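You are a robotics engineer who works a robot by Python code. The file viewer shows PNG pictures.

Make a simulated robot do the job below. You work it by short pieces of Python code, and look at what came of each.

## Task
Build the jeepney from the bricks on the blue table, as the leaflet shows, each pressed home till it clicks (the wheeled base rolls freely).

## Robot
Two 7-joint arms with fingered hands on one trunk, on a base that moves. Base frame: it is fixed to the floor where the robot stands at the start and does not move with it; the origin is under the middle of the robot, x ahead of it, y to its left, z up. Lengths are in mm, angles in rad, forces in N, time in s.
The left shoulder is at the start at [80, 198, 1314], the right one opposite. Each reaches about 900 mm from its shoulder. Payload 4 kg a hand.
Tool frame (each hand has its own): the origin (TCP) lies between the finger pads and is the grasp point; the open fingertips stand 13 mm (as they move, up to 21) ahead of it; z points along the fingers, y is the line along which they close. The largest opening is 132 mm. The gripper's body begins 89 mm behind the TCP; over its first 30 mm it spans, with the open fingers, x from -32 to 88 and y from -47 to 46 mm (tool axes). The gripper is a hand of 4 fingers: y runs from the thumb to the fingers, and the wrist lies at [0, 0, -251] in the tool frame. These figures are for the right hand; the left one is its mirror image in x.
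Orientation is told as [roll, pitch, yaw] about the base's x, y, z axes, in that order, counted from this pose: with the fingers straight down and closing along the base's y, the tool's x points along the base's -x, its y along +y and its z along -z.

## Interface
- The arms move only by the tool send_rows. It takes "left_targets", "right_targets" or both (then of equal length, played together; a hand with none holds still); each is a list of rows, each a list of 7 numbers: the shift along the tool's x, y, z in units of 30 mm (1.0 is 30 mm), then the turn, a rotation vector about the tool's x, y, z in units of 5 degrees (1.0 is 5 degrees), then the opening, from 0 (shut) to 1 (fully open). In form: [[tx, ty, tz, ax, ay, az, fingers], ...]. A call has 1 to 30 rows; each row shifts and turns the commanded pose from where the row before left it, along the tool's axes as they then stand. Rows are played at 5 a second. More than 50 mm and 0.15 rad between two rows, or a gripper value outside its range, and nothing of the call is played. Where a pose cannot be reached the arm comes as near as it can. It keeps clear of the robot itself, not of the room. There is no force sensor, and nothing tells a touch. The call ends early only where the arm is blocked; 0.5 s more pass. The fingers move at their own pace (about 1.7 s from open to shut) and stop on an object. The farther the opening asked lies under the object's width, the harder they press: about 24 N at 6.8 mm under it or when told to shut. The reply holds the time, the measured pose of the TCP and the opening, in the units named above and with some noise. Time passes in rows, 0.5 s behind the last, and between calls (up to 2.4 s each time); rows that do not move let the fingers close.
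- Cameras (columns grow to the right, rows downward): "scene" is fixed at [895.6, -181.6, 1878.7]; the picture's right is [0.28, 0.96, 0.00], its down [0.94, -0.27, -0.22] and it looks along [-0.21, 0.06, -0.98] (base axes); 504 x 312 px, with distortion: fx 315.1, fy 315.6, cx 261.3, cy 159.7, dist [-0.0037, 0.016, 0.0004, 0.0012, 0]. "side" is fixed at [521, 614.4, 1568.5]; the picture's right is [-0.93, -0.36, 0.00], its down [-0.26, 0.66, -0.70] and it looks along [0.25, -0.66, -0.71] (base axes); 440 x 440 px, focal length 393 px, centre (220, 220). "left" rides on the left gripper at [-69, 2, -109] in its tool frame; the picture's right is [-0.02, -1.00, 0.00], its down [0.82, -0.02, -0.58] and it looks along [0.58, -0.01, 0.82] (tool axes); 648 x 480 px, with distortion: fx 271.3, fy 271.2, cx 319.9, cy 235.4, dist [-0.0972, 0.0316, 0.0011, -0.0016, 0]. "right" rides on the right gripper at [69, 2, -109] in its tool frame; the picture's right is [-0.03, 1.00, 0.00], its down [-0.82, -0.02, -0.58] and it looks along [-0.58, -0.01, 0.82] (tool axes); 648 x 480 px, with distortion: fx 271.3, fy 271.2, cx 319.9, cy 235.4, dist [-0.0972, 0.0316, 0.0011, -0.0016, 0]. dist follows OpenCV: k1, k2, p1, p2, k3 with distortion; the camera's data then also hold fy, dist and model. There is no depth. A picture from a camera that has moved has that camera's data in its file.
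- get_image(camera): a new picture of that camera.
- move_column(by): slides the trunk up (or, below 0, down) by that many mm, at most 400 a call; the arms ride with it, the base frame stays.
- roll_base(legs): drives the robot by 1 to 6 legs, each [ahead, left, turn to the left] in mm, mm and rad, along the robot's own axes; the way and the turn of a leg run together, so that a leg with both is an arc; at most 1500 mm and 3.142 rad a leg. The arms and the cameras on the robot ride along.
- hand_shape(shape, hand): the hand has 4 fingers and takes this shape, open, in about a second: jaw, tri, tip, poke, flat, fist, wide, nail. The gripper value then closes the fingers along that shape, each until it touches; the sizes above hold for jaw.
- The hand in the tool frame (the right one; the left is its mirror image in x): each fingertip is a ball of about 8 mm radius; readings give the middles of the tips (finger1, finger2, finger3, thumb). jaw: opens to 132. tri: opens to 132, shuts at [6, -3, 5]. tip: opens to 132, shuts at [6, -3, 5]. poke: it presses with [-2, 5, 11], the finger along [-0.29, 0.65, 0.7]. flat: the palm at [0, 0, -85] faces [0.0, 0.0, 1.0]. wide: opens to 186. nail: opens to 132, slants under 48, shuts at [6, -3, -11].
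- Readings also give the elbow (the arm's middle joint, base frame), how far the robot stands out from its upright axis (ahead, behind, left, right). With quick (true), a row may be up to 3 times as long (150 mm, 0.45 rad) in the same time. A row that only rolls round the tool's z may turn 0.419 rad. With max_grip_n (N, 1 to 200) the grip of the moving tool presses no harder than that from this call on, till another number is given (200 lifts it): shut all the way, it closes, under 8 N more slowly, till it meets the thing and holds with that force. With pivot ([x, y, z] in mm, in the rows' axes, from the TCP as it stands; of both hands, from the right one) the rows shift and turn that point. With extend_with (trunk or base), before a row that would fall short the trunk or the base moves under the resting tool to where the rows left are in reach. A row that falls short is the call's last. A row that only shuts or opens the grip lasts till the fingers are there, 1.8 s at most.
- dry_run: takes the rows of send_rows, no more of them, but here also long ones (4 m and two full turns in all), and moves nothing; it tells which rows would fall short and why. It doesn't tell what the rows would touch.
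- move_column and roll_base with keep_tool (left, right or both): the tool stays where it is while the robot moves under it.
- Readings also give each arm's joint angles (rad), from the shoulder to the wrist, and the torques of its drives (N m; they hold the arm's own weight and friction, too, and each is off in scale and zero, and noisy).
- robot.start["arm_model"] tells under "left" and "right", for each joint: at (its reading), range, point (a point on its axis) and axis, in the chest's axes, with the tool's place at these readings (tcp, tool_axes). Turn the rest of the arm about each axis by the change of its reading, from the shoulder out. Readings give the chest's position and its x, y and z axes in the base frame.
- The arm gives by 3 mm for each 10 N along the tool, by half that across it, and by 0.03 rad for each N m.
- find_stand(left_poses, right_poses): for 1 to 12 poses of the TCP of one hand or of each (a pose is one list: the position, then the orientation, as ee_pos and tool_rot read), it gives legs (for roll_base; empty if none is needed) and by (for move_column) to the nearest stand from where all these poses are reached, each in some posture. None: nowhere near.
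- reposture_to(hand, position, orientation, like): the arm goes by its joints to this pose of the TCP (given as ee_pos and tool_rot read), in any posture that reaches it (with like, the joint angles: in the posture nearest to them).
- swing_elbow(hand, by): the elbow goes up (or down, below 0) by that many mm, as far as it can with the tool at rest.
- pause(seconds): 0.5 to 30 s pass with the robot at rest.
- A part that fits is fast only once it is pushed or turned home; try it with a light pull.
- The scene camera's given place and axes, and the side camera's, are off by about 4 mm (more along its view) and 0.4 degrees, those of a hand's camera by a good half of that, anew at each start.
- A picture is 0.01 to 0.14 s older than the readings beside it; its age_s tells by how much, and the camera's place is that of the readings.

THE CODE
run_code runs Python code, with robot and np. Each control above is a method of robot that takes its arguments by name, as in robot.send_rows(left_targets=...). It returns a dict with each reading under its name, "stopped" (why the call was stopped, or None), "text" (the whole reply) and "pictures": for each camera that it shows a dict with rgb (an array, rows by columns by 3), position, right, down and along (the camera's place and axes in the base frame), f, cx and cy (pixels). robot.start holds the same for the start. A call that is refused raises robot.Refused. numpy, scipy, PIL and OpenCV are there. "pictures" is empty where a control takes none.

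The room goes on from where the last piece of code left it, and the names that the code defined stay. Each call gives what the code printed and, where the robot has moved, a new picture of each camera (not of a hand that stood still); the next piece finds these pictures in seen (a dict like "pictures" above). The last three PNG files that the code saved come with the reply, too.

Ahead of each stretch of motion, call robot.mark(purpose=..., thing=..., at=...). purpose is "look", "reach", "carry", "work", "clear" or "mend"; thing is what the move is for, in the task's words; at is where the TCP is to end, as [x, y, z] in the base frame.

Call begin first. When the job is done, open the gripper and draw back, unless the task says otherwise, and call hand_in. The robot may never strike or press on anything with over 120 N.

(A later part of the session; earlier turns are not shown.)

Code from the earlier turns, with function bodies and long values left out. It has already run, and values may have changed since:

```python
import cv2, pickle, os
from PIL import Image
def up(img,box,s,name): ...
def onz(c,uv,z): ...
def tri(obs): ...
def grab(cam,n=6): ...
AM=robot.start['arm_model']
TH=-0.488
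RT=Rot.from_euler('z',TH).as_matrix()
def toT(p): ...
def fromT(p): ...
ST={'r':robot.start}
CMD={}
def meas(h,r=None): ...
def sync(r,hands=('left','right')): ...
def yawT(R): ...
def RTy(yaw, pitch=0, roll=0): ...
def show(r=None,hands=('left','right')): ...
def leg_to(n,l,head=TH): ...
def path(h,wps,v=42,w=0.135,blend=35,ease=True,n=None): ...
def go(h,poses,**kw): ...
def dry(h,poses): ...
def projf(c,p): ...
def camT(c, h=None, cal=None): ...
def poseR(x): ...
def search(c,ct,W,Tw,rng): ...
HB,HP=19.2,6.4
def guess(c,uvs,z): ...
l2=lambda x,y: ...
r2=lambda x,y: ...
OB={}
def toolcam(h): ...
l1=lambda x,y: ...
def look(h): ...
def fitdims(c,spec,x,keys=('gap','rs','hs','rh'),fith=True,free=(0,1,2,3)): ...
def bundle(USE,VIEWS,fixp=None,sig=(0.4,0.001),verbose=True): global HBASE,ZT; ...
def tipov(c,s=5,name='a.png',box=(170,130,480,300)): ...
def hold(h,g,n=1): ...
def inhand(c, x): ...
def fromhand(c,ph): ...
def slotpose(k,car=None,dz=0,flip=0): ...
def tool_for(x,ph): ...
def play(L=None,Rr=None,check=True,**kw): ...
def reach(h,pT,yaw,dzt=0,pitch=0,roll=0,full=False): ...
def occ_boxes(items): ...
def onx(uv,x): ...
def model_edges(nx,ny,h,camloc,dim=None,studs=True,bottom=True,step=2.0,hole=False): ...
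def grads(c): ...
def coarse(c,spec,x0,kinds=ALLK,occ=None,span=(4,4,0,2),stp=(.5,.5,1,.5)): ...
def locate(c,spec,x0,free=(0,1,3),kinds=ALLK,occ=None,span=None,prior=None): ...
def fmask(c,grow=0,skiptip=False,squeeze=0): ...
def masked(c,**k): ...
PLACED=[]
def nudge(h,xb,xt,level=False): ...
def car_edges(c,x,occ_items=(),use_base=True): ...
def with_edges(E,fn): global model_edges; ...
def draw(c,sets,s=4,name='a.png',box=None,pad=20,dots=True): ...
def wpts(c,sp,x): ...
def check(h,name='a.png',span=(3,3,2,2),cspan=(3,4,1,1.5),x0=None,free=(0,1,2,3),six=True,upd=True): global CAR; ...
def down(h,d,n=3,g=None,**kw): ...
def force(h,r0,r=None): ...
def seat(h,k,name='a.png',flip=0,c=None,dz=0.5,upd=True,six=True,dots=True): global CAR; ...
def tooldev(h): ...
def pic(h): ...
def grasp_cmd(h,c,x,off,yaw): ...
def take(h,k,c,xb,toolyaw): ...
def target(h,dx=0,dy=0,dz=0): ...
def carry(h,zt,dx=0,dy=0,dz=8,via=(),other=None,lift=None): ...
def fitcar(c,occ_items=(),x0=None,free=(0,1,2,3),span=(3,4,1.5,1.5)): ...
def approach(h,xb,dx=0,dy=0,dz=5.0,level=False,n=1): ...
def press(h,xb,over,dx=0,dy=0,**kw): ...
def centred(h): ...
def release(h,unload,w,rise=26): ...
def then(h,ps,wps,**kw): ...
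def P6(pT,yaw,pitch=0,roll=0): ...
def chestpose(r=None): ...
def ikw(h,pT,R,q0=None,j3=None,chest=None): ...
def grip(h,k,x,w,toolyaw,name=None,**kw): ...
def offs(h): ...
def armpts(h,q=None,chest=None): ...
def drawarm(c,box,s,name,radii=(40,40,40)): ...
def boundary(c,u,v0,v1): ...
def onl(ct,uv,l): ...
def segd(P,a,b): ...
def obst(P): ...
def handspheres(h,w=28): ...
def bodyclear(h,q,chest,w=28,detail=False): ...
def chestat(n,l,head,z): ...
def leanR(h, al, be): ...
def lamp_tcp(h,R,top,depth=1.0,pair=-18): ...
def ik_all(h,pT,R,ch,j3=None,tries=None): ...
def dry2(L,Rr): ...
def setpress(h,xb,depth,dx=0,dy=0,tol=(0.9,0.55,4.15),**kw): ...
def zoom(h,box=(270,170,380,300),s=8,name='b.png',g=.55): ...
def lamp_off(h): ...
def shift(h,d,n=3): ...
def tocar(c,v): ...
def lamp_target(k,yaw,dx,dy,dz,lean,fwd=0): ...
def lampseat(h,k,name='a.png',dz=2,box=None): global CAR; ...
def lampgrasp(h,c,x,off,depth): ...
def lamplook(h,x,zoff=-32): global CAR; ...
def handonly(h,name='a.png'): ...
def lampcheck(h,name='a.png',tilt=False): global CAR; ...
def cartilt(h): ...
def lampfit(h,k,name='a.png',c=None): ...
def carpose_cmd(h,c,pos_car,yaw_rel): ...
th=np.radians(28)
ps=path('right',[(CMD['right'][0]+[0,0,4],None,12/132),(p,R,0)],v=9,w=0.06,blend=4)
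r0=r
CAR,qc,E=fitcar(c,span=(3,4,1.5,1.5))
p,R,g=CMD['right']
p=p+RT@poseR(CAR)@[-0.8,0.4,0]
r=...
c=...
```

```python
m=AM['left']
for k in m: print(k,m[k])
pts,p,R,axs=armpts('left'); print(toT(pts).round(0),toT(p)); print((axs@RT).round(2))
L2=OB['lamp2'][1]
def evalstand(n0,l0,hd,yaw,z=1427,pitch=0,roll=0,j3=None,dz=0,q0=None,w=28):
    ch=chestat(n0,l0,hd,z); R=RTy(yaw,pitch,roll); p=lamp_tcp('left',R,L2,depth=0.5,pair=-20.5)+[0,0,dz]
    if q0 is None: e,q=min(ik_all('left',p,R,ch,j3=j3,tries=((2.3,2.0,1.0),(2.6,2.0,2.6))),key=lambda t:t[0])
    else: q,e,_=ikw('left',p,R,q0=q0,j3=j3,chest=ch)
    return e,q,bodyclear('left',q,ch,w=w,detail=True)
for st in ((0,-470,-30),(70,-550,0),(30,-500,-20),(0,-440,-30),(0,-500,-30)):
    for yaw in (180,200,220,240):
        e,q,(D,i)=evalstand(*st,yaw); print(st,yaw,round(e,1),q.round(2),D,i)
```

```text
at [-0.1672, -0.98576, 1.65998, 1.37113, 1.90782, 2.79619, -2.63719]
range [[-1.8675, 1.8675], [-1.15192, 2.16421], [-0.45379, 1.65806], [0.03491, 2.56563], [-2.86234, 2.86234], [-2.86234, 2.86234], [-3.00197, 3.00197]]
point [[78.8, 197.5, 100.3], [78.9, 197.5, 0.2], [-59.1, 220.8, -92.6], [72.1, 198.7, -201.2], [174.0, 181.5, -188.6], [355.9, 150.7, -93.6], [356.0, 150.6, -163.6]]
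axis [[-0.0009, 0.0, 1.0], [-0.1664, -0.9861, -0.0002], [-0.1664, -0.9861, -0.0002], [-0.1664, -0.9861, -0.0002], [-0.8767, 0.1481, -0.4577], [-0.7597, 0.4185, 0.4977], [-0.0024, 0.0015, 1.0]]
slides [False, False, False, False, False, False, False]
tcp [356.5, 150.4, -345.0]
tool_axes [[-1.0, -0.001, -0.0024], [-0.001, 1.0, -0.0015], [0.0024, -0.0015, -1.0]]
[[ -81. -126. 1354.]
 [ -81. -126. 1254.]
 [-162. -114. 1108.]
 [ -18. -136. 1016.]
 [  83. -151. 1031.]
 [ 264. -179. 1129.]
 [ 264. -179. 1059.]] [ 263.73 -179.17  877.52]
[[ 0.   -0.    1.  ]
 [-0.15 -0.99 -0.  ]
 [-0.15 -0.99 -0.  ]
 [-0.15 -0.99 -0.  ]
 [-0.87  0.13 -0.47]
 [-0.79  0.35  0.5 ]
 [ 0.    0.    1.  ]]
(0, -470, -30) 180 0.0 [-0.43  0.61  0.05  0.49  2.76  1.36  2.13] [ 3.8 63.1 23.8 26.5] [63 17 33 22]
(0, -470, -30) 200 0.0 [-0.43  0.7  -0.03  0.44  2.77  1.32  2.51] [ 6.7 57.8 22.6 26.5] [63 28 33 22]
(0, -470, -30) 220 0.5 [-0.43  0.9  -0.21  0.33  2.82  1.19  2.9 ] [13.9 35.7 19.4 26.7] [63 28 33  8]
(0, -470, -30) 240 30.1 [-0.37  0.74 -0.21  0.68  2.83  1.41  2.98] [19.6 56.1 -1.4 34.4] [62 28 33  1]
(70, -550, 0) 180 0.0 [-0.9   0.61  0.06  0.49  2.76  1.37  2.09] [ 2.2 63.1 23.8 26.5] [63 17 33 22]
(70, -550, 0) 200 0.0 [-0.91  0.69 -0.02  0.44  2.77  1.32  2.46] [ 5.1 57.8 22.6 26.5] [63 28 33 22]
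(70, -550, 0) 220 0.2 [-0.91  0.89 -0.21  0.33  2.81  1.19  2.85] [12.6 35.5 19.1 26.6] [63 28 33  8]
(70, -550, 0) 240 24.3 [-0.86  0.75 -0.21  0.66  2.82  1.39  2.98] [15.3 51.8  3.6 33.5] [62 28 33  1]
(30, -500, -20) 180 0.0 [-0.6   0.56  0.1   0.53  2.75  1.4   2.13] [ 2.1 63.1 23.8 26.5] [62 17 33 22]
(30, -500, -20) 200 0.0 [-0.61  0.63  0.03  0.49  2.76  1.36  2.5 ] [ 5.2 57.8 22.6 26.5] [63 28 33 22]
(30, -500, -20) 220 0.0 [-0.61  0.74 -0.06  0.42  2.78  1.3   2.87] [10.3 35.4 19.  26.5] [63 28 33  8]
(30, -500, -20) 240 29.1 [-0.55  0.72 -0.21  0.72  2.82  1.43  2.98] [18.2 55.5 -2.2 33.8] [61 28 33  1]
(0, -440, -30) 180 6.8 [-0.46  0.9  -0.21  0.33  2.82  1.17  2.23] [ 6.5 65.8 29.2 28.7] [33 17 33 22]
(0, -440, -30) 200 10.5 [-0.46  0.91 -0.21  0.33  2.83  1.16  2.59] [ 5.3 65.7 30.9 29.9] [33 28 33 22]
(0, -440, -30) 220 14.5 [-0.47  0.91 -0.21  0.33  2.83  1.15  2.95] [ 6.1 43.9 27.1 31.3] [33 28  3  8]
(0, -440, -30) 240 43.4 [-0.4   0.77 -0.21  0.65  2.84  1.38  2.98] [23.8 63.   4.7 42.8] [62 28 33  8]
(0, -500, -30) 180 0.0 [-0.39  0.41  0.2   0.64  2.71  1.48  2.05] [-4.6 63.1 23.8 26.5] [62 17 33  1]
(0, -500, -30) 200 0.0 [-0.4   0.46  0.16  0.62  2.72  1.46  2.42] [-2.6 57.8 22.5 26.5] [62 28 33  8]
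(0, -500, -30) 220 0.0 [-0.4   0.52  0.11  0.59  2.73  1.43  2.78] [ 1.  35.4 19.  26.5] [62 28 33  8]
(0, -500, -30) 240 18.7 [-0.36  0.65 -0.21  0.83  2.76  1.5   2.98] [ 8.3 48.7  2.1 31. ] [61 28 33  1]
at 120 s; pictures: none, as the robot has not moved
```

```python
def handspheres(h,w=28):
    s=1 if h=='right' else -1; S=[]; yt=w/2+8
    yj=np.interp(yt,[0,26,37,74],[17,35,46,70]); yk=np.interp(yt,[0,26,37,74],[38,48,55,60])
    for x in (18,-18):
        for sy in (1,-1):
            S+=[(x,sy*yt,5,8),(x,sy*yj,-15,12),(x,sy*(yj+yk)/2,-30,12),(x,sy*yk,-44,14),(x,sy*(yk+35)/2,-65,14),(x,sy*31,-92,17),(x,sy*28,-122,19)]
    S+=[(s*72,0,-112,22),(s*50,0,-122,18),(0,0,-150,40),(0,0,-181,42),(0,0,-215,48),(0,0,-251,57)]
    return np.array(S,float)
print('stands')
for st in ((0,-470,-30),(5,-478,-28),(10,-480,-27),(0,-478,-30),(-10,-450,-35),(-20,-440,-38),(20,-490,-23)):
    for yaw in (205,215):
        e,q,(D,i)=evalstand(*st,yaw); 
        ch=chestat(*st,1427); R=RTy(yaw); p=lamp_tcp('left',R,L2,depth=0.5,pair=-20.5)
        e2=ikw('left',p+[6,-8,0],R,q0=q,chest=ch)[1]
        q3,e3,_=ikw('left',p,R,q0=q,chest=ch,j3=1.0)
        print(st,yaw,round(e,1),q.round(2),D,i,'| 10 farther',round(e2,1),'| j3 high',round(e3,1),q3.round(2),round(bodyclear('left',q3,ch),1))
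st=(0,-475,-30); ch=chestat(*st,1427)
for z,l in ((1020,-600),(980,-630),(940,-660),(900,-690),(870,-710),(840,-725),(810,-730),(790,-728)):
    best=[]
    for yaw in (180,200,215,230,245):
        b=None
        for n in (455,465,475,485,495):
            for pit in (0,-5,-10):
                R=RTy(yaw,pit); q,e,_=ikw('left',[n,l,z],R,q0=[-.4,0,.6,.9,2.5,1.8,2.2],chest=ch)
                cl=bodyclear('left',q,ch)
                if e<1 and (b is None or cl>b[0]): b=(round(cl,1),n,pit,round(q[6],2))
        best.append((yaw,b))
    print(z,l,best)
```

```text
stands
(0, -470, -30) 205 0.0 [-0.43  0.73 -0.05  0.42  2.78  1.3   2.6 ] [ 7.9 52.4 24.9 26.5] [63 28 33 22] | 10 farther 3.1 | j3 high 7.4 [-0.43  0.6   0.36  0.05  2.83  1.15  2.65] 10.6
(0, -470, -30) 215 0.0 [-0.43  0.83 -0.14  0.37  2.8   1.24  2.8 ] [11.5 41.5 23.1 26.5] [63 28 33  8] | 10 farther 5.1 | j3 high 8.3 [-0.43  0.62  0.33  0.06  2.83  1.15  2.83] 11.6
(5, -478, -28) 205 0.0 [-0.47  0.7  -0.02  0.44  2.77  1.32  2.59] [ 7.1 52.4 24.9 26.5] [63 28 33 22] | 10 farther 2.0 | j3 high 6.9 [-0.47  0.58  0.38  0.05  2.83  1.16  2.64] 10.5
(5, -478, -28) 215 0.0 [-0.47  0.76 -0.08  0.4   2.79  1.28  2.78] [10.  41.5 23.1 26.5] [63 28 33  8] | 10 farther 4.0 | j3 high 7.8 [-0.47  0.61  0.34  0.05  2.83  1.15  2.82] 11.7
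(10, -480, -27) 205 0.0 [-0.49  0.68 -0.01  0.45  2.77  1.33  2.59] [ 6.9 52.4 24.9 26.5] [63 28 33 22] | 10 farther 1.5 | j3 high 6.7 [-0.49  0.57  0.38  0.05  2.83  1.16  2.65] 10.6
(10, -480, -27) 215 0.0 [-0.49  0.75 -0.07  0.42  2.78  1.29  2.78] [ 9.7 41.5 23.1 26.5] [63 28 33  8] | 10 farther 3.5 | j3 high 7.5 [-0.49  0.6   0.35  0.05  2.83  1.15  2.83] 11.9
(0, -478, -30) 205 0.0 [-0.42  0.64  0.03  0.49  2.76  1.36  2.57] [ 5.3 52.4 24.9 26.5] [62 28 33 22] | 10 farther 0.0 | j3 high 5.9 [-0.42  0.55  0.41  0.05  2.82  1.17  2.63] 10.1
(0, -478, -30) 215 0.0 [-0.42  0.68 -0.02  0.46  2.77  1.33  2.76] [ 7.8 41.5 23.1 26.5] [63 28 33  8] | 10 farther 1.5 | j3 high 6.6 [-0.42  0.57  0.38  0.05  2.83  1.16  2.81] 11.4
(-10, -450, -35) 205 0.0 [-0.35  0.83 -0.14  0.36  2.8   1.24  2.63] [10.5 52.4 24.9 26.5] [63 28 33 22] | 10 farther 5.2 | j3 high 8.3 [-0.35  0.62  0.32  0.06  2.83  1.15  2.66] 10.3
(-10, -450, -35) 215 1.6 [-0.35  0.9  -0.21  0.33  2.82  1.19  2.82] [13.  42.4 24.4 27. ] [63 28 33  8] | 10 farther 7.2 | j3 high 9.3 [-0.35  0.64  0.29  0.08  2.83  1.15  2.83] 11.3
(-20, -440, -38) 205 1.2 [-0.29  0.9  -0.21  0.33  2.82  1.19  2.64] [11.6 53.2 25.8 26.9] [63 28 33 22] | 10 farther 6.8 | j3 high 9.1 [-0.29  0.63  0.3   0.08  2.83  1.15  2.65] 9.7
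(-20, -440, -38) 215 3.2 [-0.29  0.9  -0.21  0.33  2.82  1.18  2.81] [12.3 43.3 25.7 27.6] [63 28 33 22] | 10 farther 8.8 | j3 high 10.1 [-0.29  0.65  0.27  0.09  2.83  1.15  2.83] 10.7
(20, -490, -23) 205 0.0 [-0.56  0.7  -0.02  0.45  2.77  1.32  2.6 ] [ 7.2 52.4 24.9 26.5] [63 28 33 22] | 10 farther 2.0 | j3 high 6.8 [-0.56  0.58  0.38  0.05  2.83  1.16  2.65] 10.7
(20, -490, -23) 215 0.0 [-0.56  0.76 -0.08  0.41  2.79  1.28  2.79] [10.1 41.5 23.1 26.5] [63 28 33  8] | 10 farther 3.9 | j3 high 7.7 [-0.56  0.61  0.35  0.05  2.83  1.15  2.83] 11.9
1020 -600 [(180, (np.float64(47.9), 465, -10, np.float64(1.5))), (200, (np.float64(36.3), 465, -10, np.float64(1.82))), (215, (np.float64(28.1), 455, -5, np.float64(2.01))), (230, (np.float64(25.3), 455, -5, np.float64(2.24))), (245, (np.float64(24.8), 455, -5, np.float64(2.48)))]
980 -630 [(180, (np.float64(40.4), 465, -10, np.float64(1.63))), (200, (np.float64(29.6), 465, -5, np.float64(1.89))), (215, (np.float64(21.1), 465, -5, np.float64(2.13))), (230, (np.float64(15.4), 465, -5, np.float64(2.38))), (245, (np.float64(12.9), 465, -5, np.float64(2.62)))]
940 -660 [(180, (np.float64(17.2), 465, 0, np.float64(1.63))), (200, (np.float64(18.0), 465, 0, np.float64(1.97))), (215, (np.float64(18.0), 465, 0, np.float64(2.22))), (230, (np.float64(17.9), 465, -5, np.float64(2.53))), (245, (np.float64(15.3), 465, -5, np.float64(2.78)))]
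900 -690 [(180, (np.float64(6.0), 495, -5, np.float64(1.8))), (200, (np.float64(3.8), 495, -10, np.float64(2.2))), (215, (np.float64(8.0), 475, 0, np.float64(2.35))), (230, (np.float64(10.7), 465, 0, np.float64(2.62))), (245, (np.float64(16.6), 455, 0, np.float64(2.89)))]
870 -710 [(180, (np.float64(15.4), 495, -10, np.float64(1.96))), (200, (np.float64(12.2), 485, -5, np.float64(2.25))), (215, (np.float64(12.7), 475, -5, np.float64(2.51))), (230, (np.float64(14.4), 465, -5, np.float64(2.78))), (245, (np.float64(21.3), 455, 0, np.float64(2.98)))]
840 -725 [(180, (np.float64(21.9), 485, -10, np.float64(2.06))), (200, (np.float64(20.7), 475, -5, np.float64(2.35))), (215, (np.float64(19.1), 465, -5, np.float64(2.62))), (230, (np.float64(23.8), 455, 0, np.float64(2.82))), (245, None)]
810 -730 [(180, (np.float64(20.2), 475, -5, np.float64(2.07))), (200, (np.float64(21.3), 455, 0, np.float64(2.37))), (215, (np.float64(21.0), 455, 0, np.float64(2.63))), (230, (np.float64(20.7), 455, 0, np.float64(2.89))), (245, None)]
790 -728 [(180, (np.float64(13.8), 465, 0, np.float64(2.05))), (200, (np.float64(13.5), 465, 0, np.float64(2.4))), (215, (np.float64(13.2), 465, 0, np.float64(2.66))), (230, (np.float64(13.0), 465, 0, np.float64(2.92))), (245, None)]
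at 120 s; pictures: none, as the robot has not moved
```

```python
cs=robot.get_image(camera='scene')['pictures']['scene']; cd=robot.get_image(camera='side')['pictures']['side']
up((255*(cs['rgb']/255.)**.6).astype(np.uint8),(260,0,400,170),7,'a.png'); up((255*(cd['rgb']/255.)**.6).astype(np.uint8),(240,280,440,440),6,'b.png')
print(cs.keys())
r=robot.dry_run(left_targets=[[0,0,-1,0,0,0,.2]]); print(r)
```

```text
dict_keys(['position', 'right', 'down', 'along', 'f', 'cx', 'cy', 'fy', 'dist', 'model', 'age_s', 'rgb'])
{'stopped': None, 'text': 'every row is in reach\nleft fingertips at the last pose, as now bent (base frame): [[921.0, 59.0, 903.0], [940.0, 29.0, 903.0], [979.0, 53.0, 903.0], [960.0, 84.0, 903.0]]', 'every row is in reach': '', 'left fingertips at the last pose, as now bent (base frame)': [[921.0, 59.0, 903.0], [940.0, 29.0, 903.0], [979.0, 53.0, 903.0], [960.0, 84.0, 903.0]], 'pictures': {}}
at 120 s; pictures: scene, side, a.png, b.png
```

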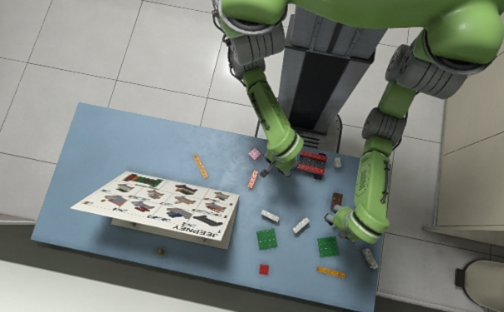

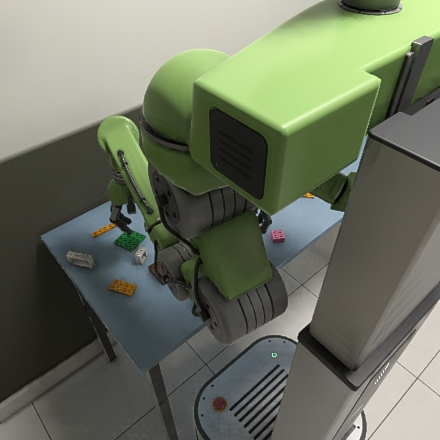

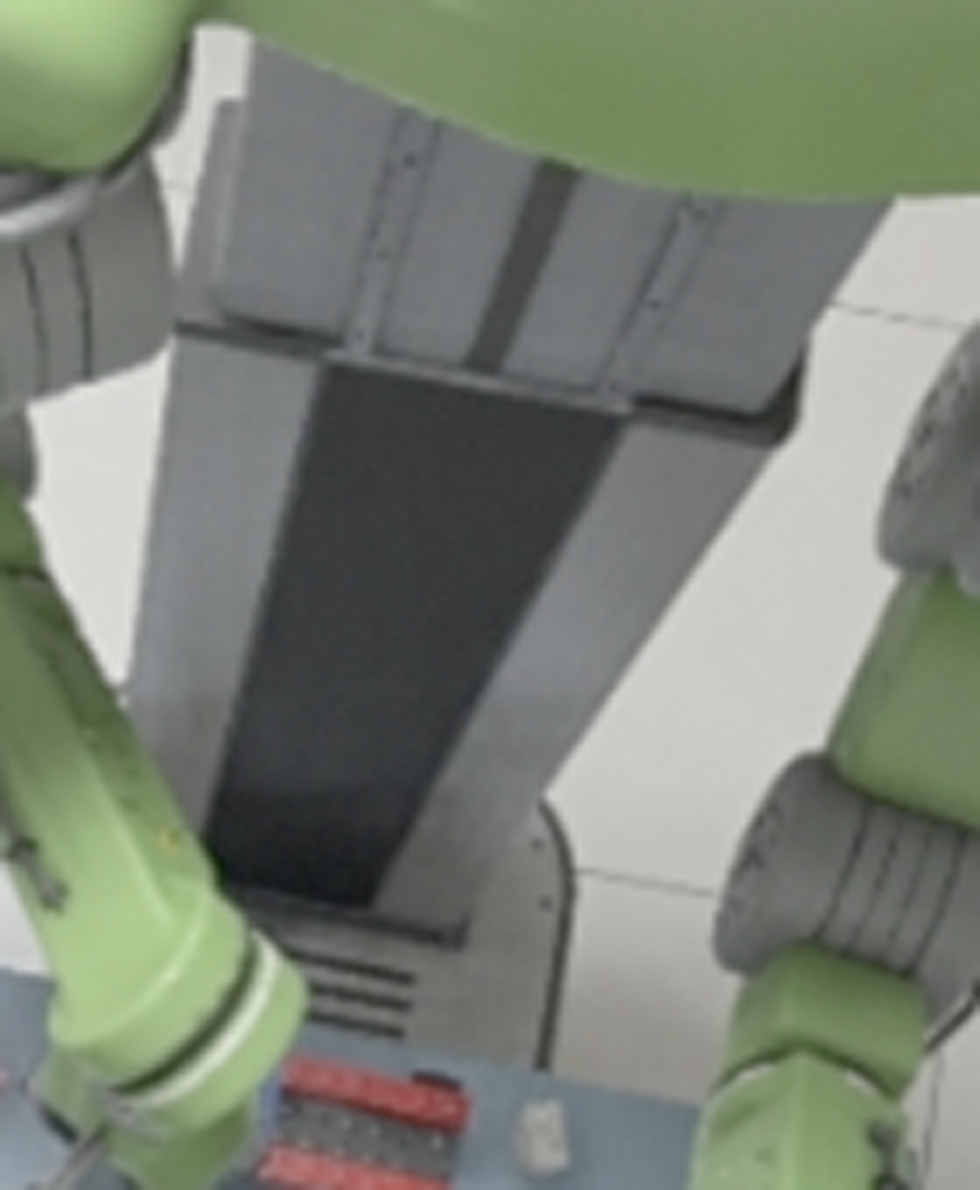

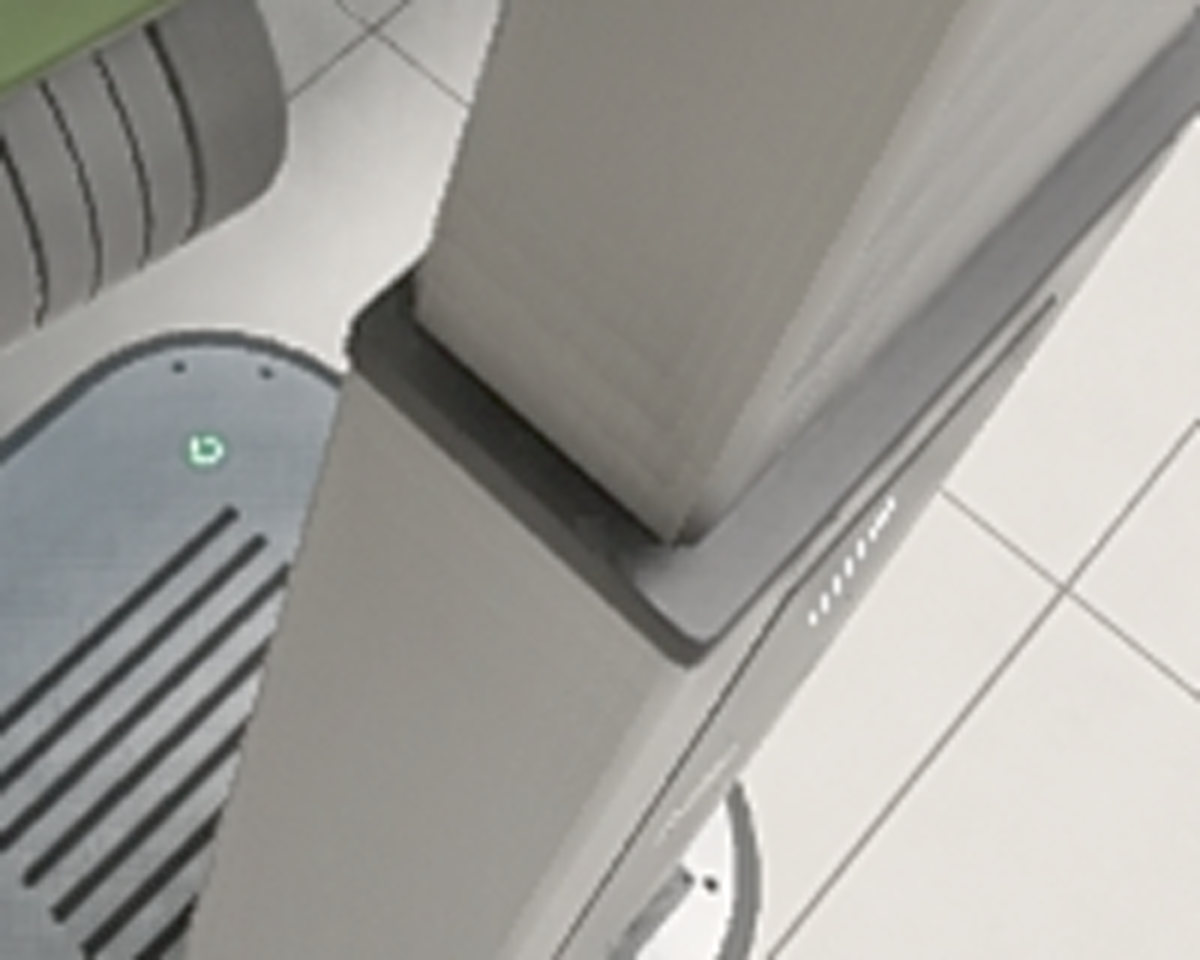

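```python
p,e=tri([(cs,np.array([260+785/7,440/7])),(cd,np.array([240+352/6,280+330/6]))]); print(toT(p),e, toT(p)-[-161,-322,0])
def colcorner(n0,hd,x=-110,y=150): return n0+x*np.cos(np.radians(hd))-y*np.sin(np.radians(hd))
cx,cy=(toT(p)-[-161,-322,0])[:2]
for st in ((0,-478,-30),(0,-488,-25),(10,-490,-24),(-10,-470,-32)):
    e,q,(D,i)=evalstand(*st,212); print(st,'corner n',round(colcorner(st[0],st[2],cx,cy)),round(e,1),q.round(2),D)
```

```text
[-228.32 -182.71 1003.03] [0.8115289360934913, 1.6454387802614623] [ -67.32  139.29 1003.03]
(0, -478, -30) corner n 11 0.0 [-0.42  0.67 -0.    0.47  2.77  1.34  2.7 ] [ 7.  44.3 23.7 26.5]
(0, -488, -25) corner n -2 1.1 [-0.5   0.9  -0.21  0.33  2.82  1.19  2.74] [11.8 45.  24.6 26.9]
(10, -490, -24) corner n 5 0.0 [-0.53  0.79 -0.11  0.39  2.79  1.26  2.72] [ 9.8 44.3 23.7 26.5]
(-10, -470, -32) corner n 7 0.0 [-0.38  0.75 -0.07  0.41  2.78  1.29  2.71] [ 8.8 44.3 23.7 26.5]
at 120 s; pictures: none, as the robot has not moved
```

```python
for z in (900,950,1003,1050):
    print(z,toT(onz(cs,np.array([[260+785/7,440/7],[260+175/7,325/7],[260+330/7,357/7],[260+630/7,410/7]]),z)).round(0)[:,:2]-[-161,-322])
for z in (150,200,250,300): print(z,toT(onz(cs,np.array([[260+462/7,945/7],[260+372/7,905/7],[260+570/7,900/7]]),z)).round(0)[:,:2]-[-161,-322])
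print(toT(onz(cd,np.array([[240+352/6,280+330/6],[240+700/6,280+645/6]]),1003))[:,:2]-[-161,-322])
print(toT([505.9,130.2,0]))
```

```text
900 [[-135.  165.]
 [-137. -139.]
 [-135.  -60.]
 [-136.   88.]]
950 [[-103.  152.]
 [-105. -136.]
 [-103.  -62.]
 [-104.   79.]]
1003 [[ -69.  138.]
 [ -71. -134.]
 [ -69.  -64.]
 [ -70.   69.]]
1050 [[ -39.  125.]
 [ -41. -132.]
 [ -39.  -65.]
 [ -40.   61.]]
150 [[-109.  161.]
 [-128.   84.]
 [-165.  242.]]
200 [[ -91.  154.]
 [-110.   79.]
 [-146.  233.]]
250 [[ -74.  147.]
 [ -92.   74.]
 [-127.  223.]]
300 [[ -57.  139.]
 [ -74.   68.]
 [-108.  213.]]
[[ -65.85  141.41]
 [-173.98  141.23]]
[-161.87 -322.32    0.  ]
at 120 s; pictures: none, as the robot has not moved
```

```python
def n0max(hd,m=18): return -m-colcorner(0,hd,-68,137)
for hd in (-25,):
  n0=n0max(hd)
  for z in (1427,1400,1370,1330,1290):
    out=[]
    for l0 in np.arange(-540,-380,8.):
        ch=chestat(n0,l0,hd,z); e,q,(D,i)=evalstand(n0,l0,hd,215,z=z,q0=[-.43,.6,0,.5,2.77,1.3,2.7])
        if e<0.3: out.append((round(l0),D[0],int(i[0]),q.round(2)))
    print(hd,round(n0),z,out[-3:])
print(toT(onz(cs,np.array([[205/2.6,266/2.6],[660/2.6,355/2.6],[930/2.6,408/2.6]]),748.8)))
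```

```text
-25 -14 1427 [(-524, np.float64(1.2), 62, array([-0.43,  0.58,  0.06,  0.54,  2.75,  1.39,  2.65])), (-516, np.float64(4.3), 62, array([-0.44,  0.65,  0.02,  0.48,  2.76,  1.35,  2.68])), (-508, np.float64(7.3), 63, array([-0.45,  0.74, -0.06,  0.41,  2.78,  1.29,  2.71]))]
-25 -14 1400 [(-500, np.float64(-2.9), 62, array([-0.46,  0.6 ,  0.1 ,  0.54,  2.72,  1.47,  2.65])), (-492, np.float64(0.1), 62, array([-0.47,  0.67,  0.05,  0.49,  2.73,  1.43,  2.68])), (-484, np.float64(4.1), 62, array([-0.48,  0.76, -0.02,  0.42,  2.75,  1.37,  2.71]))]
-25 -14 1370 [(-468, np.float64(-3.8), 62, array([-0.5 ,  0.7 ,  0.09,  0.48,  2.7 ,  1.51,  2.68])), (-460, np.float64(0.0), 62, array([-0.51,  0.79,  0.02,  0.42,  2.72,  1.45,  2.71])), (-452, np.float64(7.6), 62, array([-0.51,  0.98, -0.18,  0.33,  2.77,  1.34,  2.76]))]
-25 -14 1330 [(-444, np.float64(-11.2), 61, array([-0.52,  0.72,  0.16,  0.48,  2.66,  1.62,  2.66])), (-436, np.float64(-6.6), 61, array([-0.53,  0.79,  0.1 ,  0.43,  2.68,  1.57,  2.69])), (-428, np.float64(-1.9), 62, array([-0.54,  0.91, -0.01,  0.37,  2.7 ,  1.5 ,  2.72]))]
-25 -14 1290 [(-420, np.float64(-17.6), 61, array([-0.55,  0.77,  0.2 ,  0.44,  2.62,  1.7 ,  2.65])), (-412, np.float64(-13.0), 61, array([-0.55,  0.86,  0.13,  0.4 ,  2.65,  1.65,  2.68])), (-404, np.float64(-6.6), 61, array([-0.56,  0.98,  0.  ,  0.34,  2.67,  1.58,  2.71]))]
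[[   -0.26 -1198.1    748.8 ]
 [   -2.11  -511.74   748.8 ]
 [   -2.92  -121.25   748.8 ]]
at 120 s; pictures: none, as the robot has not moved
```

```python
def armov(c,box,s,name,h='left',rs=(30,40,50)):
    im=cv2.resize(c['rgb'][box[1]:box[3],box[0]:box[2]],None,fx=s,fy=s,interpolation=cv2.INTER_CUBIC)
    pts,p,R,axs=armpts(h)
    for x in [pts[4]+(pts[5]-pts[4])*t for t in (0,.3,.55,.75,1)]+[pts[6],p-R[:,2]*140]:
        u=(projf(c,x)[0]-box[:2]+.5)*s; d=np.linalg.norm(x-c['position'])
        cv2.circle(im,tuple(int(v) for v in u),3,(255,0,0),-1)
        v=(x-c['position'])/d; e1=np.cross(v,[0,0,1.]); e1/=np.linalg.norm(e1); e2=np.cross(v,e1); a=np.linspace(0,6.283,40)[:,None]
        U=(projf(c,x+40*(np.cos(a)*e1+np.sin(a)*e2))-box[:2]+.5)*s
        cv2.polylines(im,[U.round().astype(np.int32)],True,(255,0,255),1)
    Image.fromarray(im).save(name)
cs=grab('scene'); cd=grab('side')
armov(cs,(320,120,420,260),8,'a.png'); armov(cd,(80,100,200,270),7,'b.png'); armov(cs,(220,50,320,190),8,'c.png',h='right')
print(toT(cs['position']),toT(cd['position']))
```

```text
[ 328.53 -415.01 1878.7 ] [-375.56  112.44 1568.5 ]
at 120 s; pictures: a.png, b.png, c.png
```

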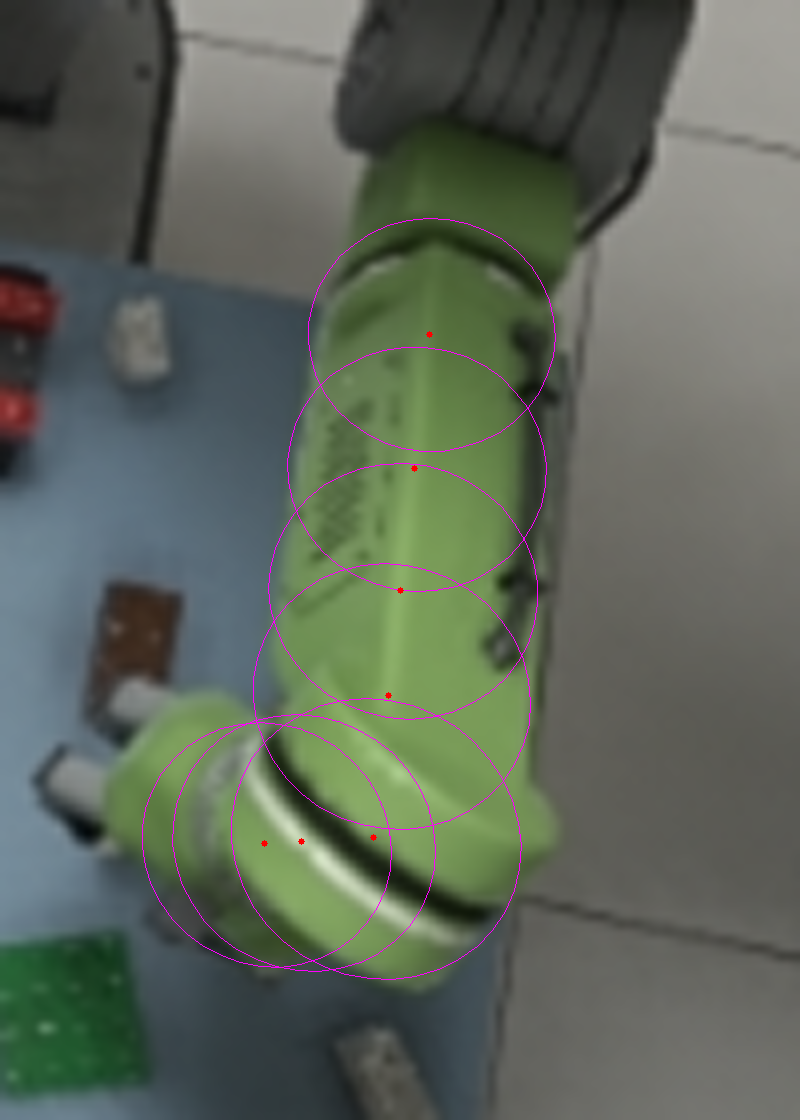

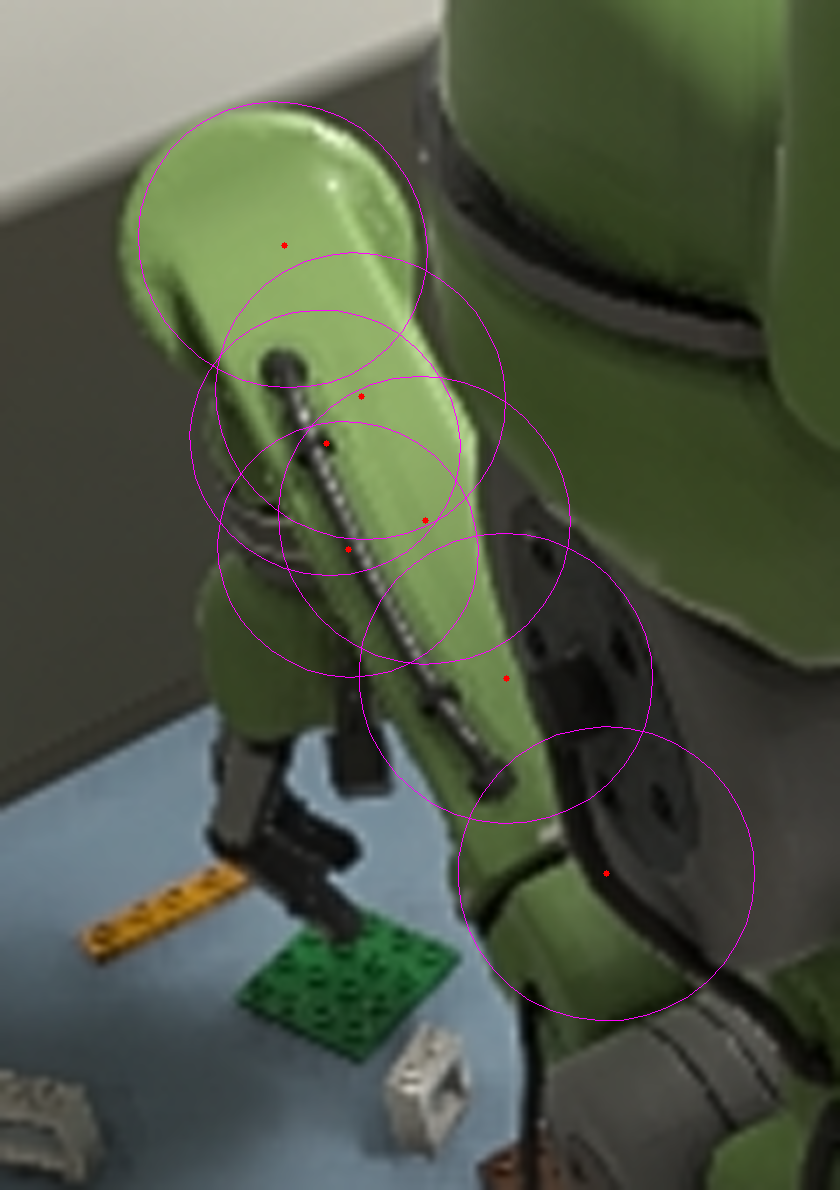

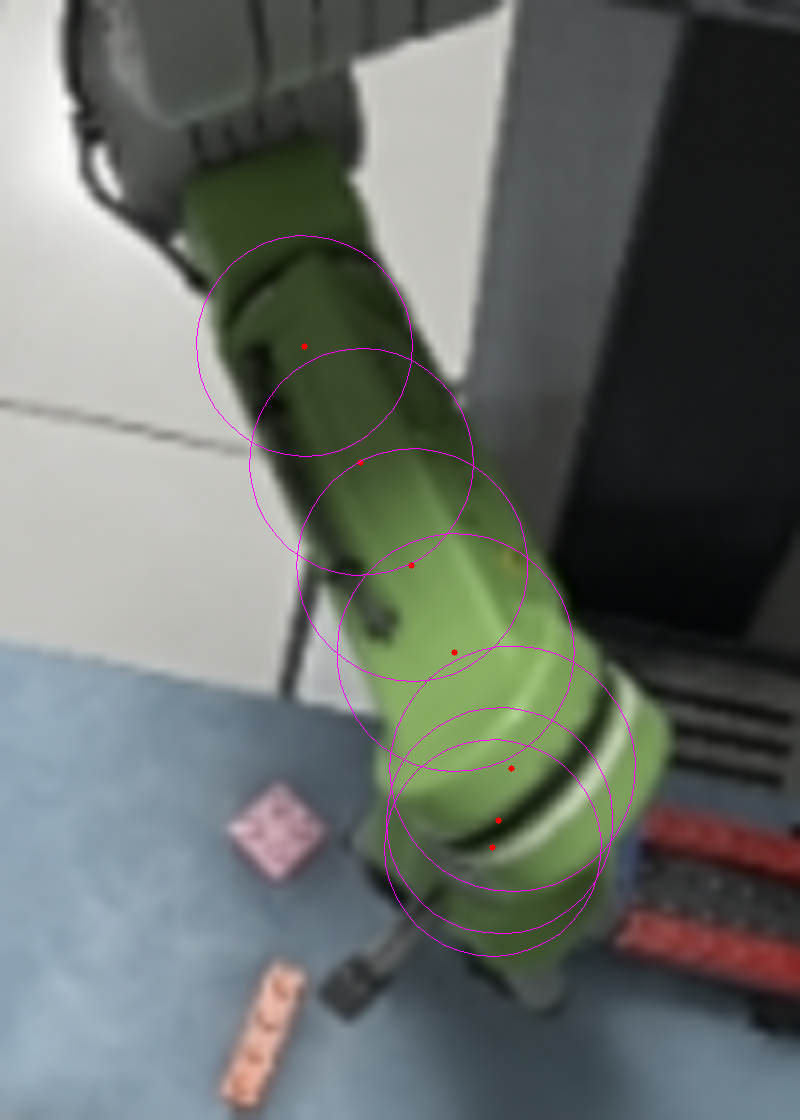

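```python
def handspheres(h,w=28):
    s=1 if h=='right' else -1; S=[]; yt=w/2+8
    yj=np.interp(yt,[0,26,37,74],[17,35,46,70]); yk=np.interp(yt,[0,26,37,74],[38,48,55,60])
    for x in (18,-18):
        for sy in (1,-1):
            S+=[(x,sy*yt,5,8),(x,sy*yj,-15,12),(x,sy*(yj+yk)/2,-30,12),(x,sy*yk,-44,14),(x,sy*(yk+35)/2,-65,14),(x,sy*31,-92,17),(x,sy*28,-122,19)]
    S+=[(s*72,0,-112,22),(s*50,0,-122,18),(0,0,-150,40),(0,0,-181,40),(0,0,-215,44),(0,0,-251,50)]
    return np.array(S,float)
def bodyclear(h,q,chest,w=28,detail=False):
    pts,p,R,_=armpts(h,q,chest); HS=handspheres(h,w); P=[HS[:,:3]@R.T+p]; r=[HS[:,3]]
    for i,j,r0,r1 in ((1,2,90,72),(2,3,72,65),(3,4,65,45),(4,5,39,41)):
        t=np.linspace(0,1,12); P.append(pts[i]+(pts[j]-pts[i])*t[:,None]); r.append(r0+(r1-r0)*t)
    P=toT(np.vstack(P)); r=np.concatenate(r); D=obst(P)-r[:,None]; D[[0,7,14,21],3]+=20
    if detail: return D.min(0).round(1),D.argmin(0)
    return D.min()
ST0=(-15,-519,-25)
print(evalstand(*ST0,212,q0=[-.43,.6,0,.5,2.77,1.3,2.7]))
robot.mark(purpose='reach',thing='yellow round lamp',at=fromT([431,-569,1051]).tolist())
r=robot.move_column(by=174); sync(r); show(); print(r['chest position'],r['trunk travel left (down, up)'])
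if toT(meas('left')[0])[2]>1045 and not r['stopped']:
    leg=leg_to(ST0[0],ST0[1],TH+np.radians(ST0[2])); print(leg)
    r=robot.roll_base(legs=[leg]); sync(r); show(); x,y,hh=r['robot x, y, heading']; print(toT([x,y,0]),np.degrees(hh-TH),r['chest position'])
```

```text
(np.float64(0.000157191720703334), array([-0.43,  0.61,  0.04,  0.51,  2.75,  1.37,  2.61]), (array([10.1, 44.3, 26.8, 26.5]), array([77, 28,  3,  8])))
t 122.9 stopped None
left T [ 266.  -179.4 1052.1] rpyT [  0.23   0.   150.06] w 30.7 dev [0. 0. 0.] [0. 0. 0.] q [-0.148, -0.522, 1.333, 1.25, 1.838, 2.871, -0.103]
right T [ 103.9 -400.9 1006.8] rpyT [  0.    -0.06 149.48] w 24.0 dev [0. 0. 0.] [0. 0. 0.] q [-0.574, -1.052, 1.246, 1.73, 2.162, 2.494, -1.445]
[506.0, 128.2, 1425.7] [-840.0, 0.0]
[187.88669996437352, -160.90992429671007, -0.4303323129985823]
t 125.4 stopped None
left T [ 435.2 -568.8 1051.6] rpyT [  0.11  -0.11 125.59] w 30.7 dev [0. 0. 0.] [0. 0. 0.] q [-0.148, -0.52, 1.335, 1.248, 1.838, 2.873, -0.103]
right T [ 197.2 -703.4 1006.1] rpyT [  0.    -0.17 124.73] w 24.0 dev [0. 0. 0.] [0. 0. 0.] q [-0.576, -1.052, 1.25, 1.73, 2.161, 2.496, -1.447]
[ -16.86 -520.      0.  ] -24.80907252916465 [543.4, -118.6, 1426.7]
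at 125 s; pictures: scene, right, left, side
```

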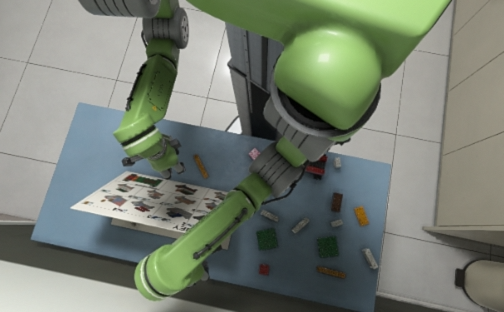

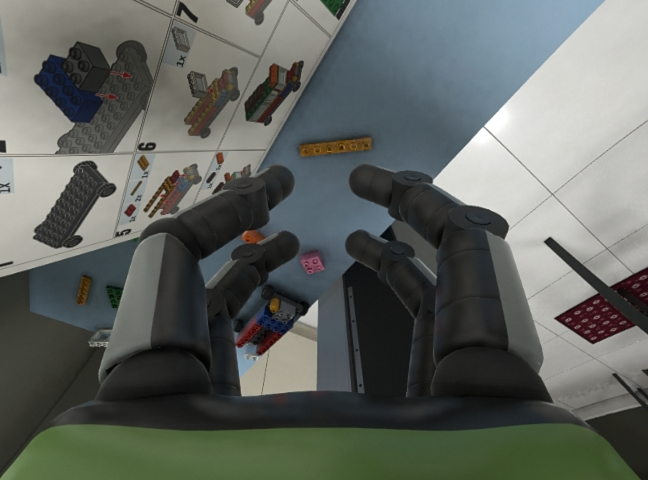

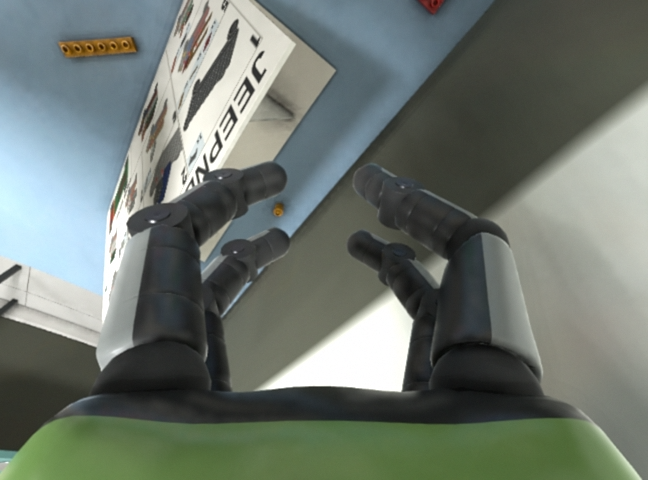

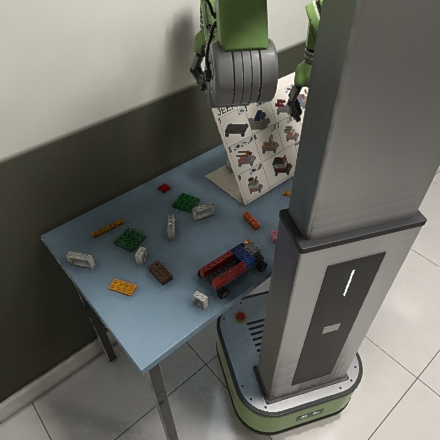

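```python
cs=grab('scene'); cd=grab('side'); CS2,CD2=cs,cd
cl=look('left'); cr=look('right')
ct=camT(cl); print(ct['position'])
print('lamp',onz(ct,np.array([[278.,209.]]),765))
top=np.array([[385,l,1011.] for l in np.arange(-517,-940,-10)]); wall=np.array([[540,l,z] for l in np.arange(-400,-1000,-20) for z in (749,900)]); back=np.array([[526,l,748.8] for l in np.arange(-300,-1000,-20)])
foot=np.array([[423,l,752.] for l in np.arange(-517,-940,-10)])
cl2=dict(cl); cl2['mask']=None
draw(cl2,[top,back,foot,wpts(cl,(0,0,HB),L2)],box=(60,0,520,330),s=3)
p,e=tri([(ct,np.array([296.,42.])),(camT(cd),np.array([211.,106.]))]); print(p,e)
```

```text
[ 392.87 -515.02 1160.9 ]
lamp [[ 472.14 -737.39  765.  ]]
[ 382.82 -516.89 1018.17] [4.29928620505475, 0.6849484628862342]
at 125 s; pictures: a.png
```

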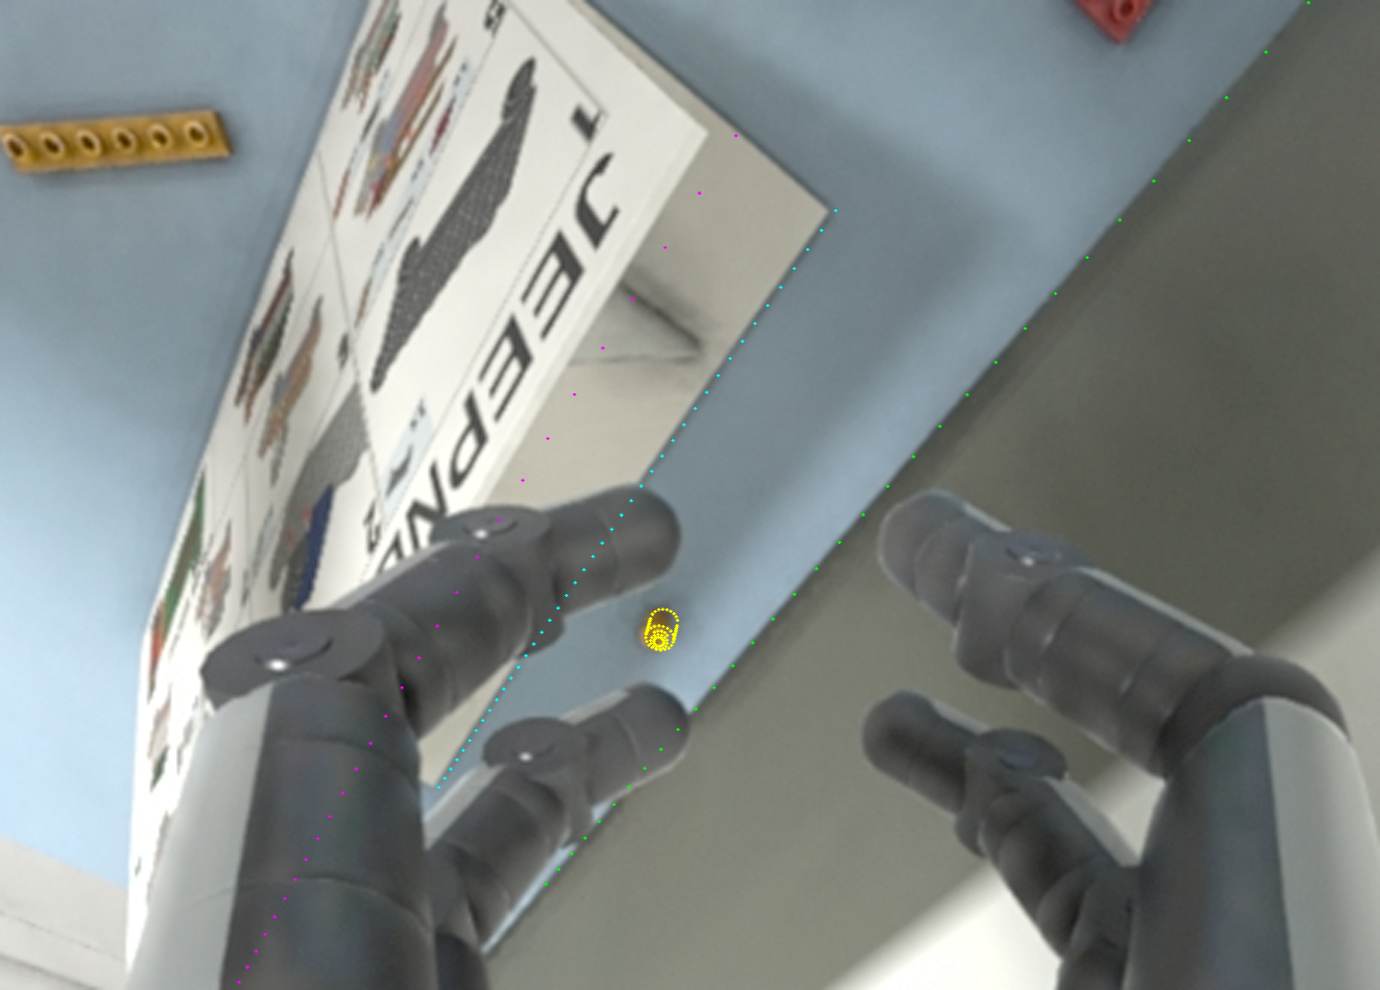

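```python
L2=np.r_[473.5,-738.5,L2[2:]]
Rg=RTy(210); pg=lamp_tcp('left',Rg,L2,depth=0.5,pair=-20.5); print(pg)
wps=[(fromT([466,-615,995]),RTy(175),None),(fromT([470,-675,915]),RTy(222),28/132),(fromT([460,-715,850]),RTy(214),None),(fromT(pg+[0,0,24]),Rg,None)]
ps=path('left',wps,v=36,w=0.14,blend=40); print(len(ps)); print(dry('left',ps))
ch=chestpose(); q=np.array(ST['r']['left_joint angles'])
for p,R,g in ps+[(fromT(pg),Rg,0)]:
    q,e,_=ikw('left',toT(p),R,q0=q); o=[]
    for j3 in (-.4,.3,1,1.6):
        q2,e2,_=ikw('left',toT(p),R,q0=q,j3=j3); o.append((round(float(q2[2]),2),round(float(bodyclear('left',q2,ch)))) if e2<2 else None)
    print(toT(p).round(0),yawT(R)[2].round(0),round(e,1),q.round(2),bodyclear('left',q,ch,detail=True)[0],o)
```

```text
[ 455.75 -748.75  772.53]
18
every row is in reach
left fingertips at the last pose, as now bent (base frame): [[834.0, -558.0, 793.0], [870.0, -557.0, 793.0], [869.0, -511.0, 792.0], [833.0, -512.0, 792.0]]
[ 438. -573. 1047.] 130.0 0.0 [-0.15 -0.48  1.29  1.25  1.87  2.84 -0.  ] [ 29.6  95.8  40.8 300.6] [None, None, (1.27, 29), (1.6, 30)]
[ 443. -580. 1038.] 138.0 0.0 [-0.16 -0.42  1.2   1.27  1.87  2.84  0.14] [ 27.4  89.5  38.6 291.8] [None, None, (1.18, 27), (1.6, 27)]
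[ 447. -587. 1029.] 145.0 0.0 [-0.17 -0.34  1.09  1.31  1.87  2.84  0.29] [ 28.4  85.6  37.2 283. ] [None, None, (1.09, 28), (1.6, 28)]
[ 452. -594. 1020.] 153.0 0.0 [-0.18 -0.27  0.99  1.34  1.87  2.84  0.43] [ 30.6  84.2  36.5 274.2] [None, None, (1.0, 31), (1.6, 31)]
[ 457. -602. 1011.] 161.0 0.0 [-0.18 -0.2   0.87  1.38  1.88  2.83  0.59] [ 33.9  85.2  32.7 265.3] [None, None, (1.0, 33), (1.6, 33)]
[ 462. -609. 1002.] 168.0 0.0 [-0.19 -0.13  0.76  1.41  1.9   2.81  0.75] [ 40.1  88.9  28.1 256.4] [None, None, (1.0, 28), (1.6, 28)]
[ 465. -617.  992.] 176.0 0.0 [-0.2  -0.06  0.64  1.45  1.93  2.77  0.93] [ 47.2  91.2  24.8 246.1] [None, (0.5, 26), (1.0, 25), (1.6, 25)]
[ 467. -626.  980.] -176.0 0.0 [-0.22  0.01  0.53  1.48  1.99  2.7   1.14] [ 47.   86.3  23.2 233.9] [None, (0.3, 23), (1.0, 23), (1.6, 23)]
[ 467. -636.  967.] -168.0 0.0 [-0.24  0.06  0.43  1.49  2.06  2.63  1.36] [ 40.5  80.5  22.6 220.8] [(-0.4, 23), (0.3, 23), (1.0, 23), (1.6, 23)]
[ 468. -646.  954.] -161.0 0.0 [-0.26  0.11  0.35  1.49  2.12  2.55  1.57] [ 32.3  75.6  21.9 207.7] [(-0.4, 22), (0.3, 22), (1.0, 22), (1.6, 22)]
[ 469. -656.  941.] -153.0 0.0 [-0.27  0.16  0.28  1.48  2.18  2.47  1.79] [ 21.8  69.9  20.1 194.5] [(-0.4, 20), (0.3, 20), (1.0, 20), (1.6, 20)]
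[ 469. -666.  927.] -145.0 0.0 [-0.29  0.2   0.22  1.45  2.24  2.38  2.  ] [ 14.2  67.7  15.4 181.3] [(-0.4, 14), (0.3, 14), (1.0, 14), (1.55, 14)]
[ 468. -678.  909.] -138.0 0.0 [-0.31  0.24  0.16  1.41  2.32  2.28  2.22] [  8.5  69.   13.1 163.3] [(-0.4, 8), (0.3, 8), (1.0, 8), (1.46, 8)]
[ 465. -694.  884.] -142.0 0.0 [-0.34  0.29  0.1   1.33  2.4   2.14  2.27] [  4.7  71.6  17.8 138.2] [(-0.4, 5), (0.3, 5), (1.0, 5), (1.32, 4)]
[ 461. -712.  855.] -145.0 0.0 [-0.38  0.35  0.04  1.23  2.49  1.98  2.33] [ 13.4  77.8  23.7 108.9] [(-0.4, 13), (0.3, 13), (1.0, 13), (1.16, 12)]
[ 458. -730.  826.] -148.0 0.0 [-0.41  0.44 -0.03  1.09  2.58  1.81  2.41] [24.1 67.8 27.9 79.7] [(-0.4, 24), (0.3, 24), (0.92, 24), None]
[ 456. -743.  805.] -149.0 0.0 [-0.43  0.52 -0.08  0.96  2.63  1.68  2.46] [20.  54.2 30.4 59.3] [(-0.4, 20), (0.3, 24), (0.75, 26), None]
[ 456. -749.  797.] -150.0 0.0 [-0.44  0.56 -0.1   0.89  2.66  1.61  2.48] [15.8 48.5 31.4 50.5] [(-0.4, 16), (0.3, 20), None, None]
[ 456. -749.  773.] -150.0 0.0 [-0.44  0.64 -0.16  0.75  2.72  1.46  2.54] [ 3.4 46.5 31.4 26.5] [(-0.4, 4), (0.3, 11), None, None]
at 125 s; pictures: scene, side
```

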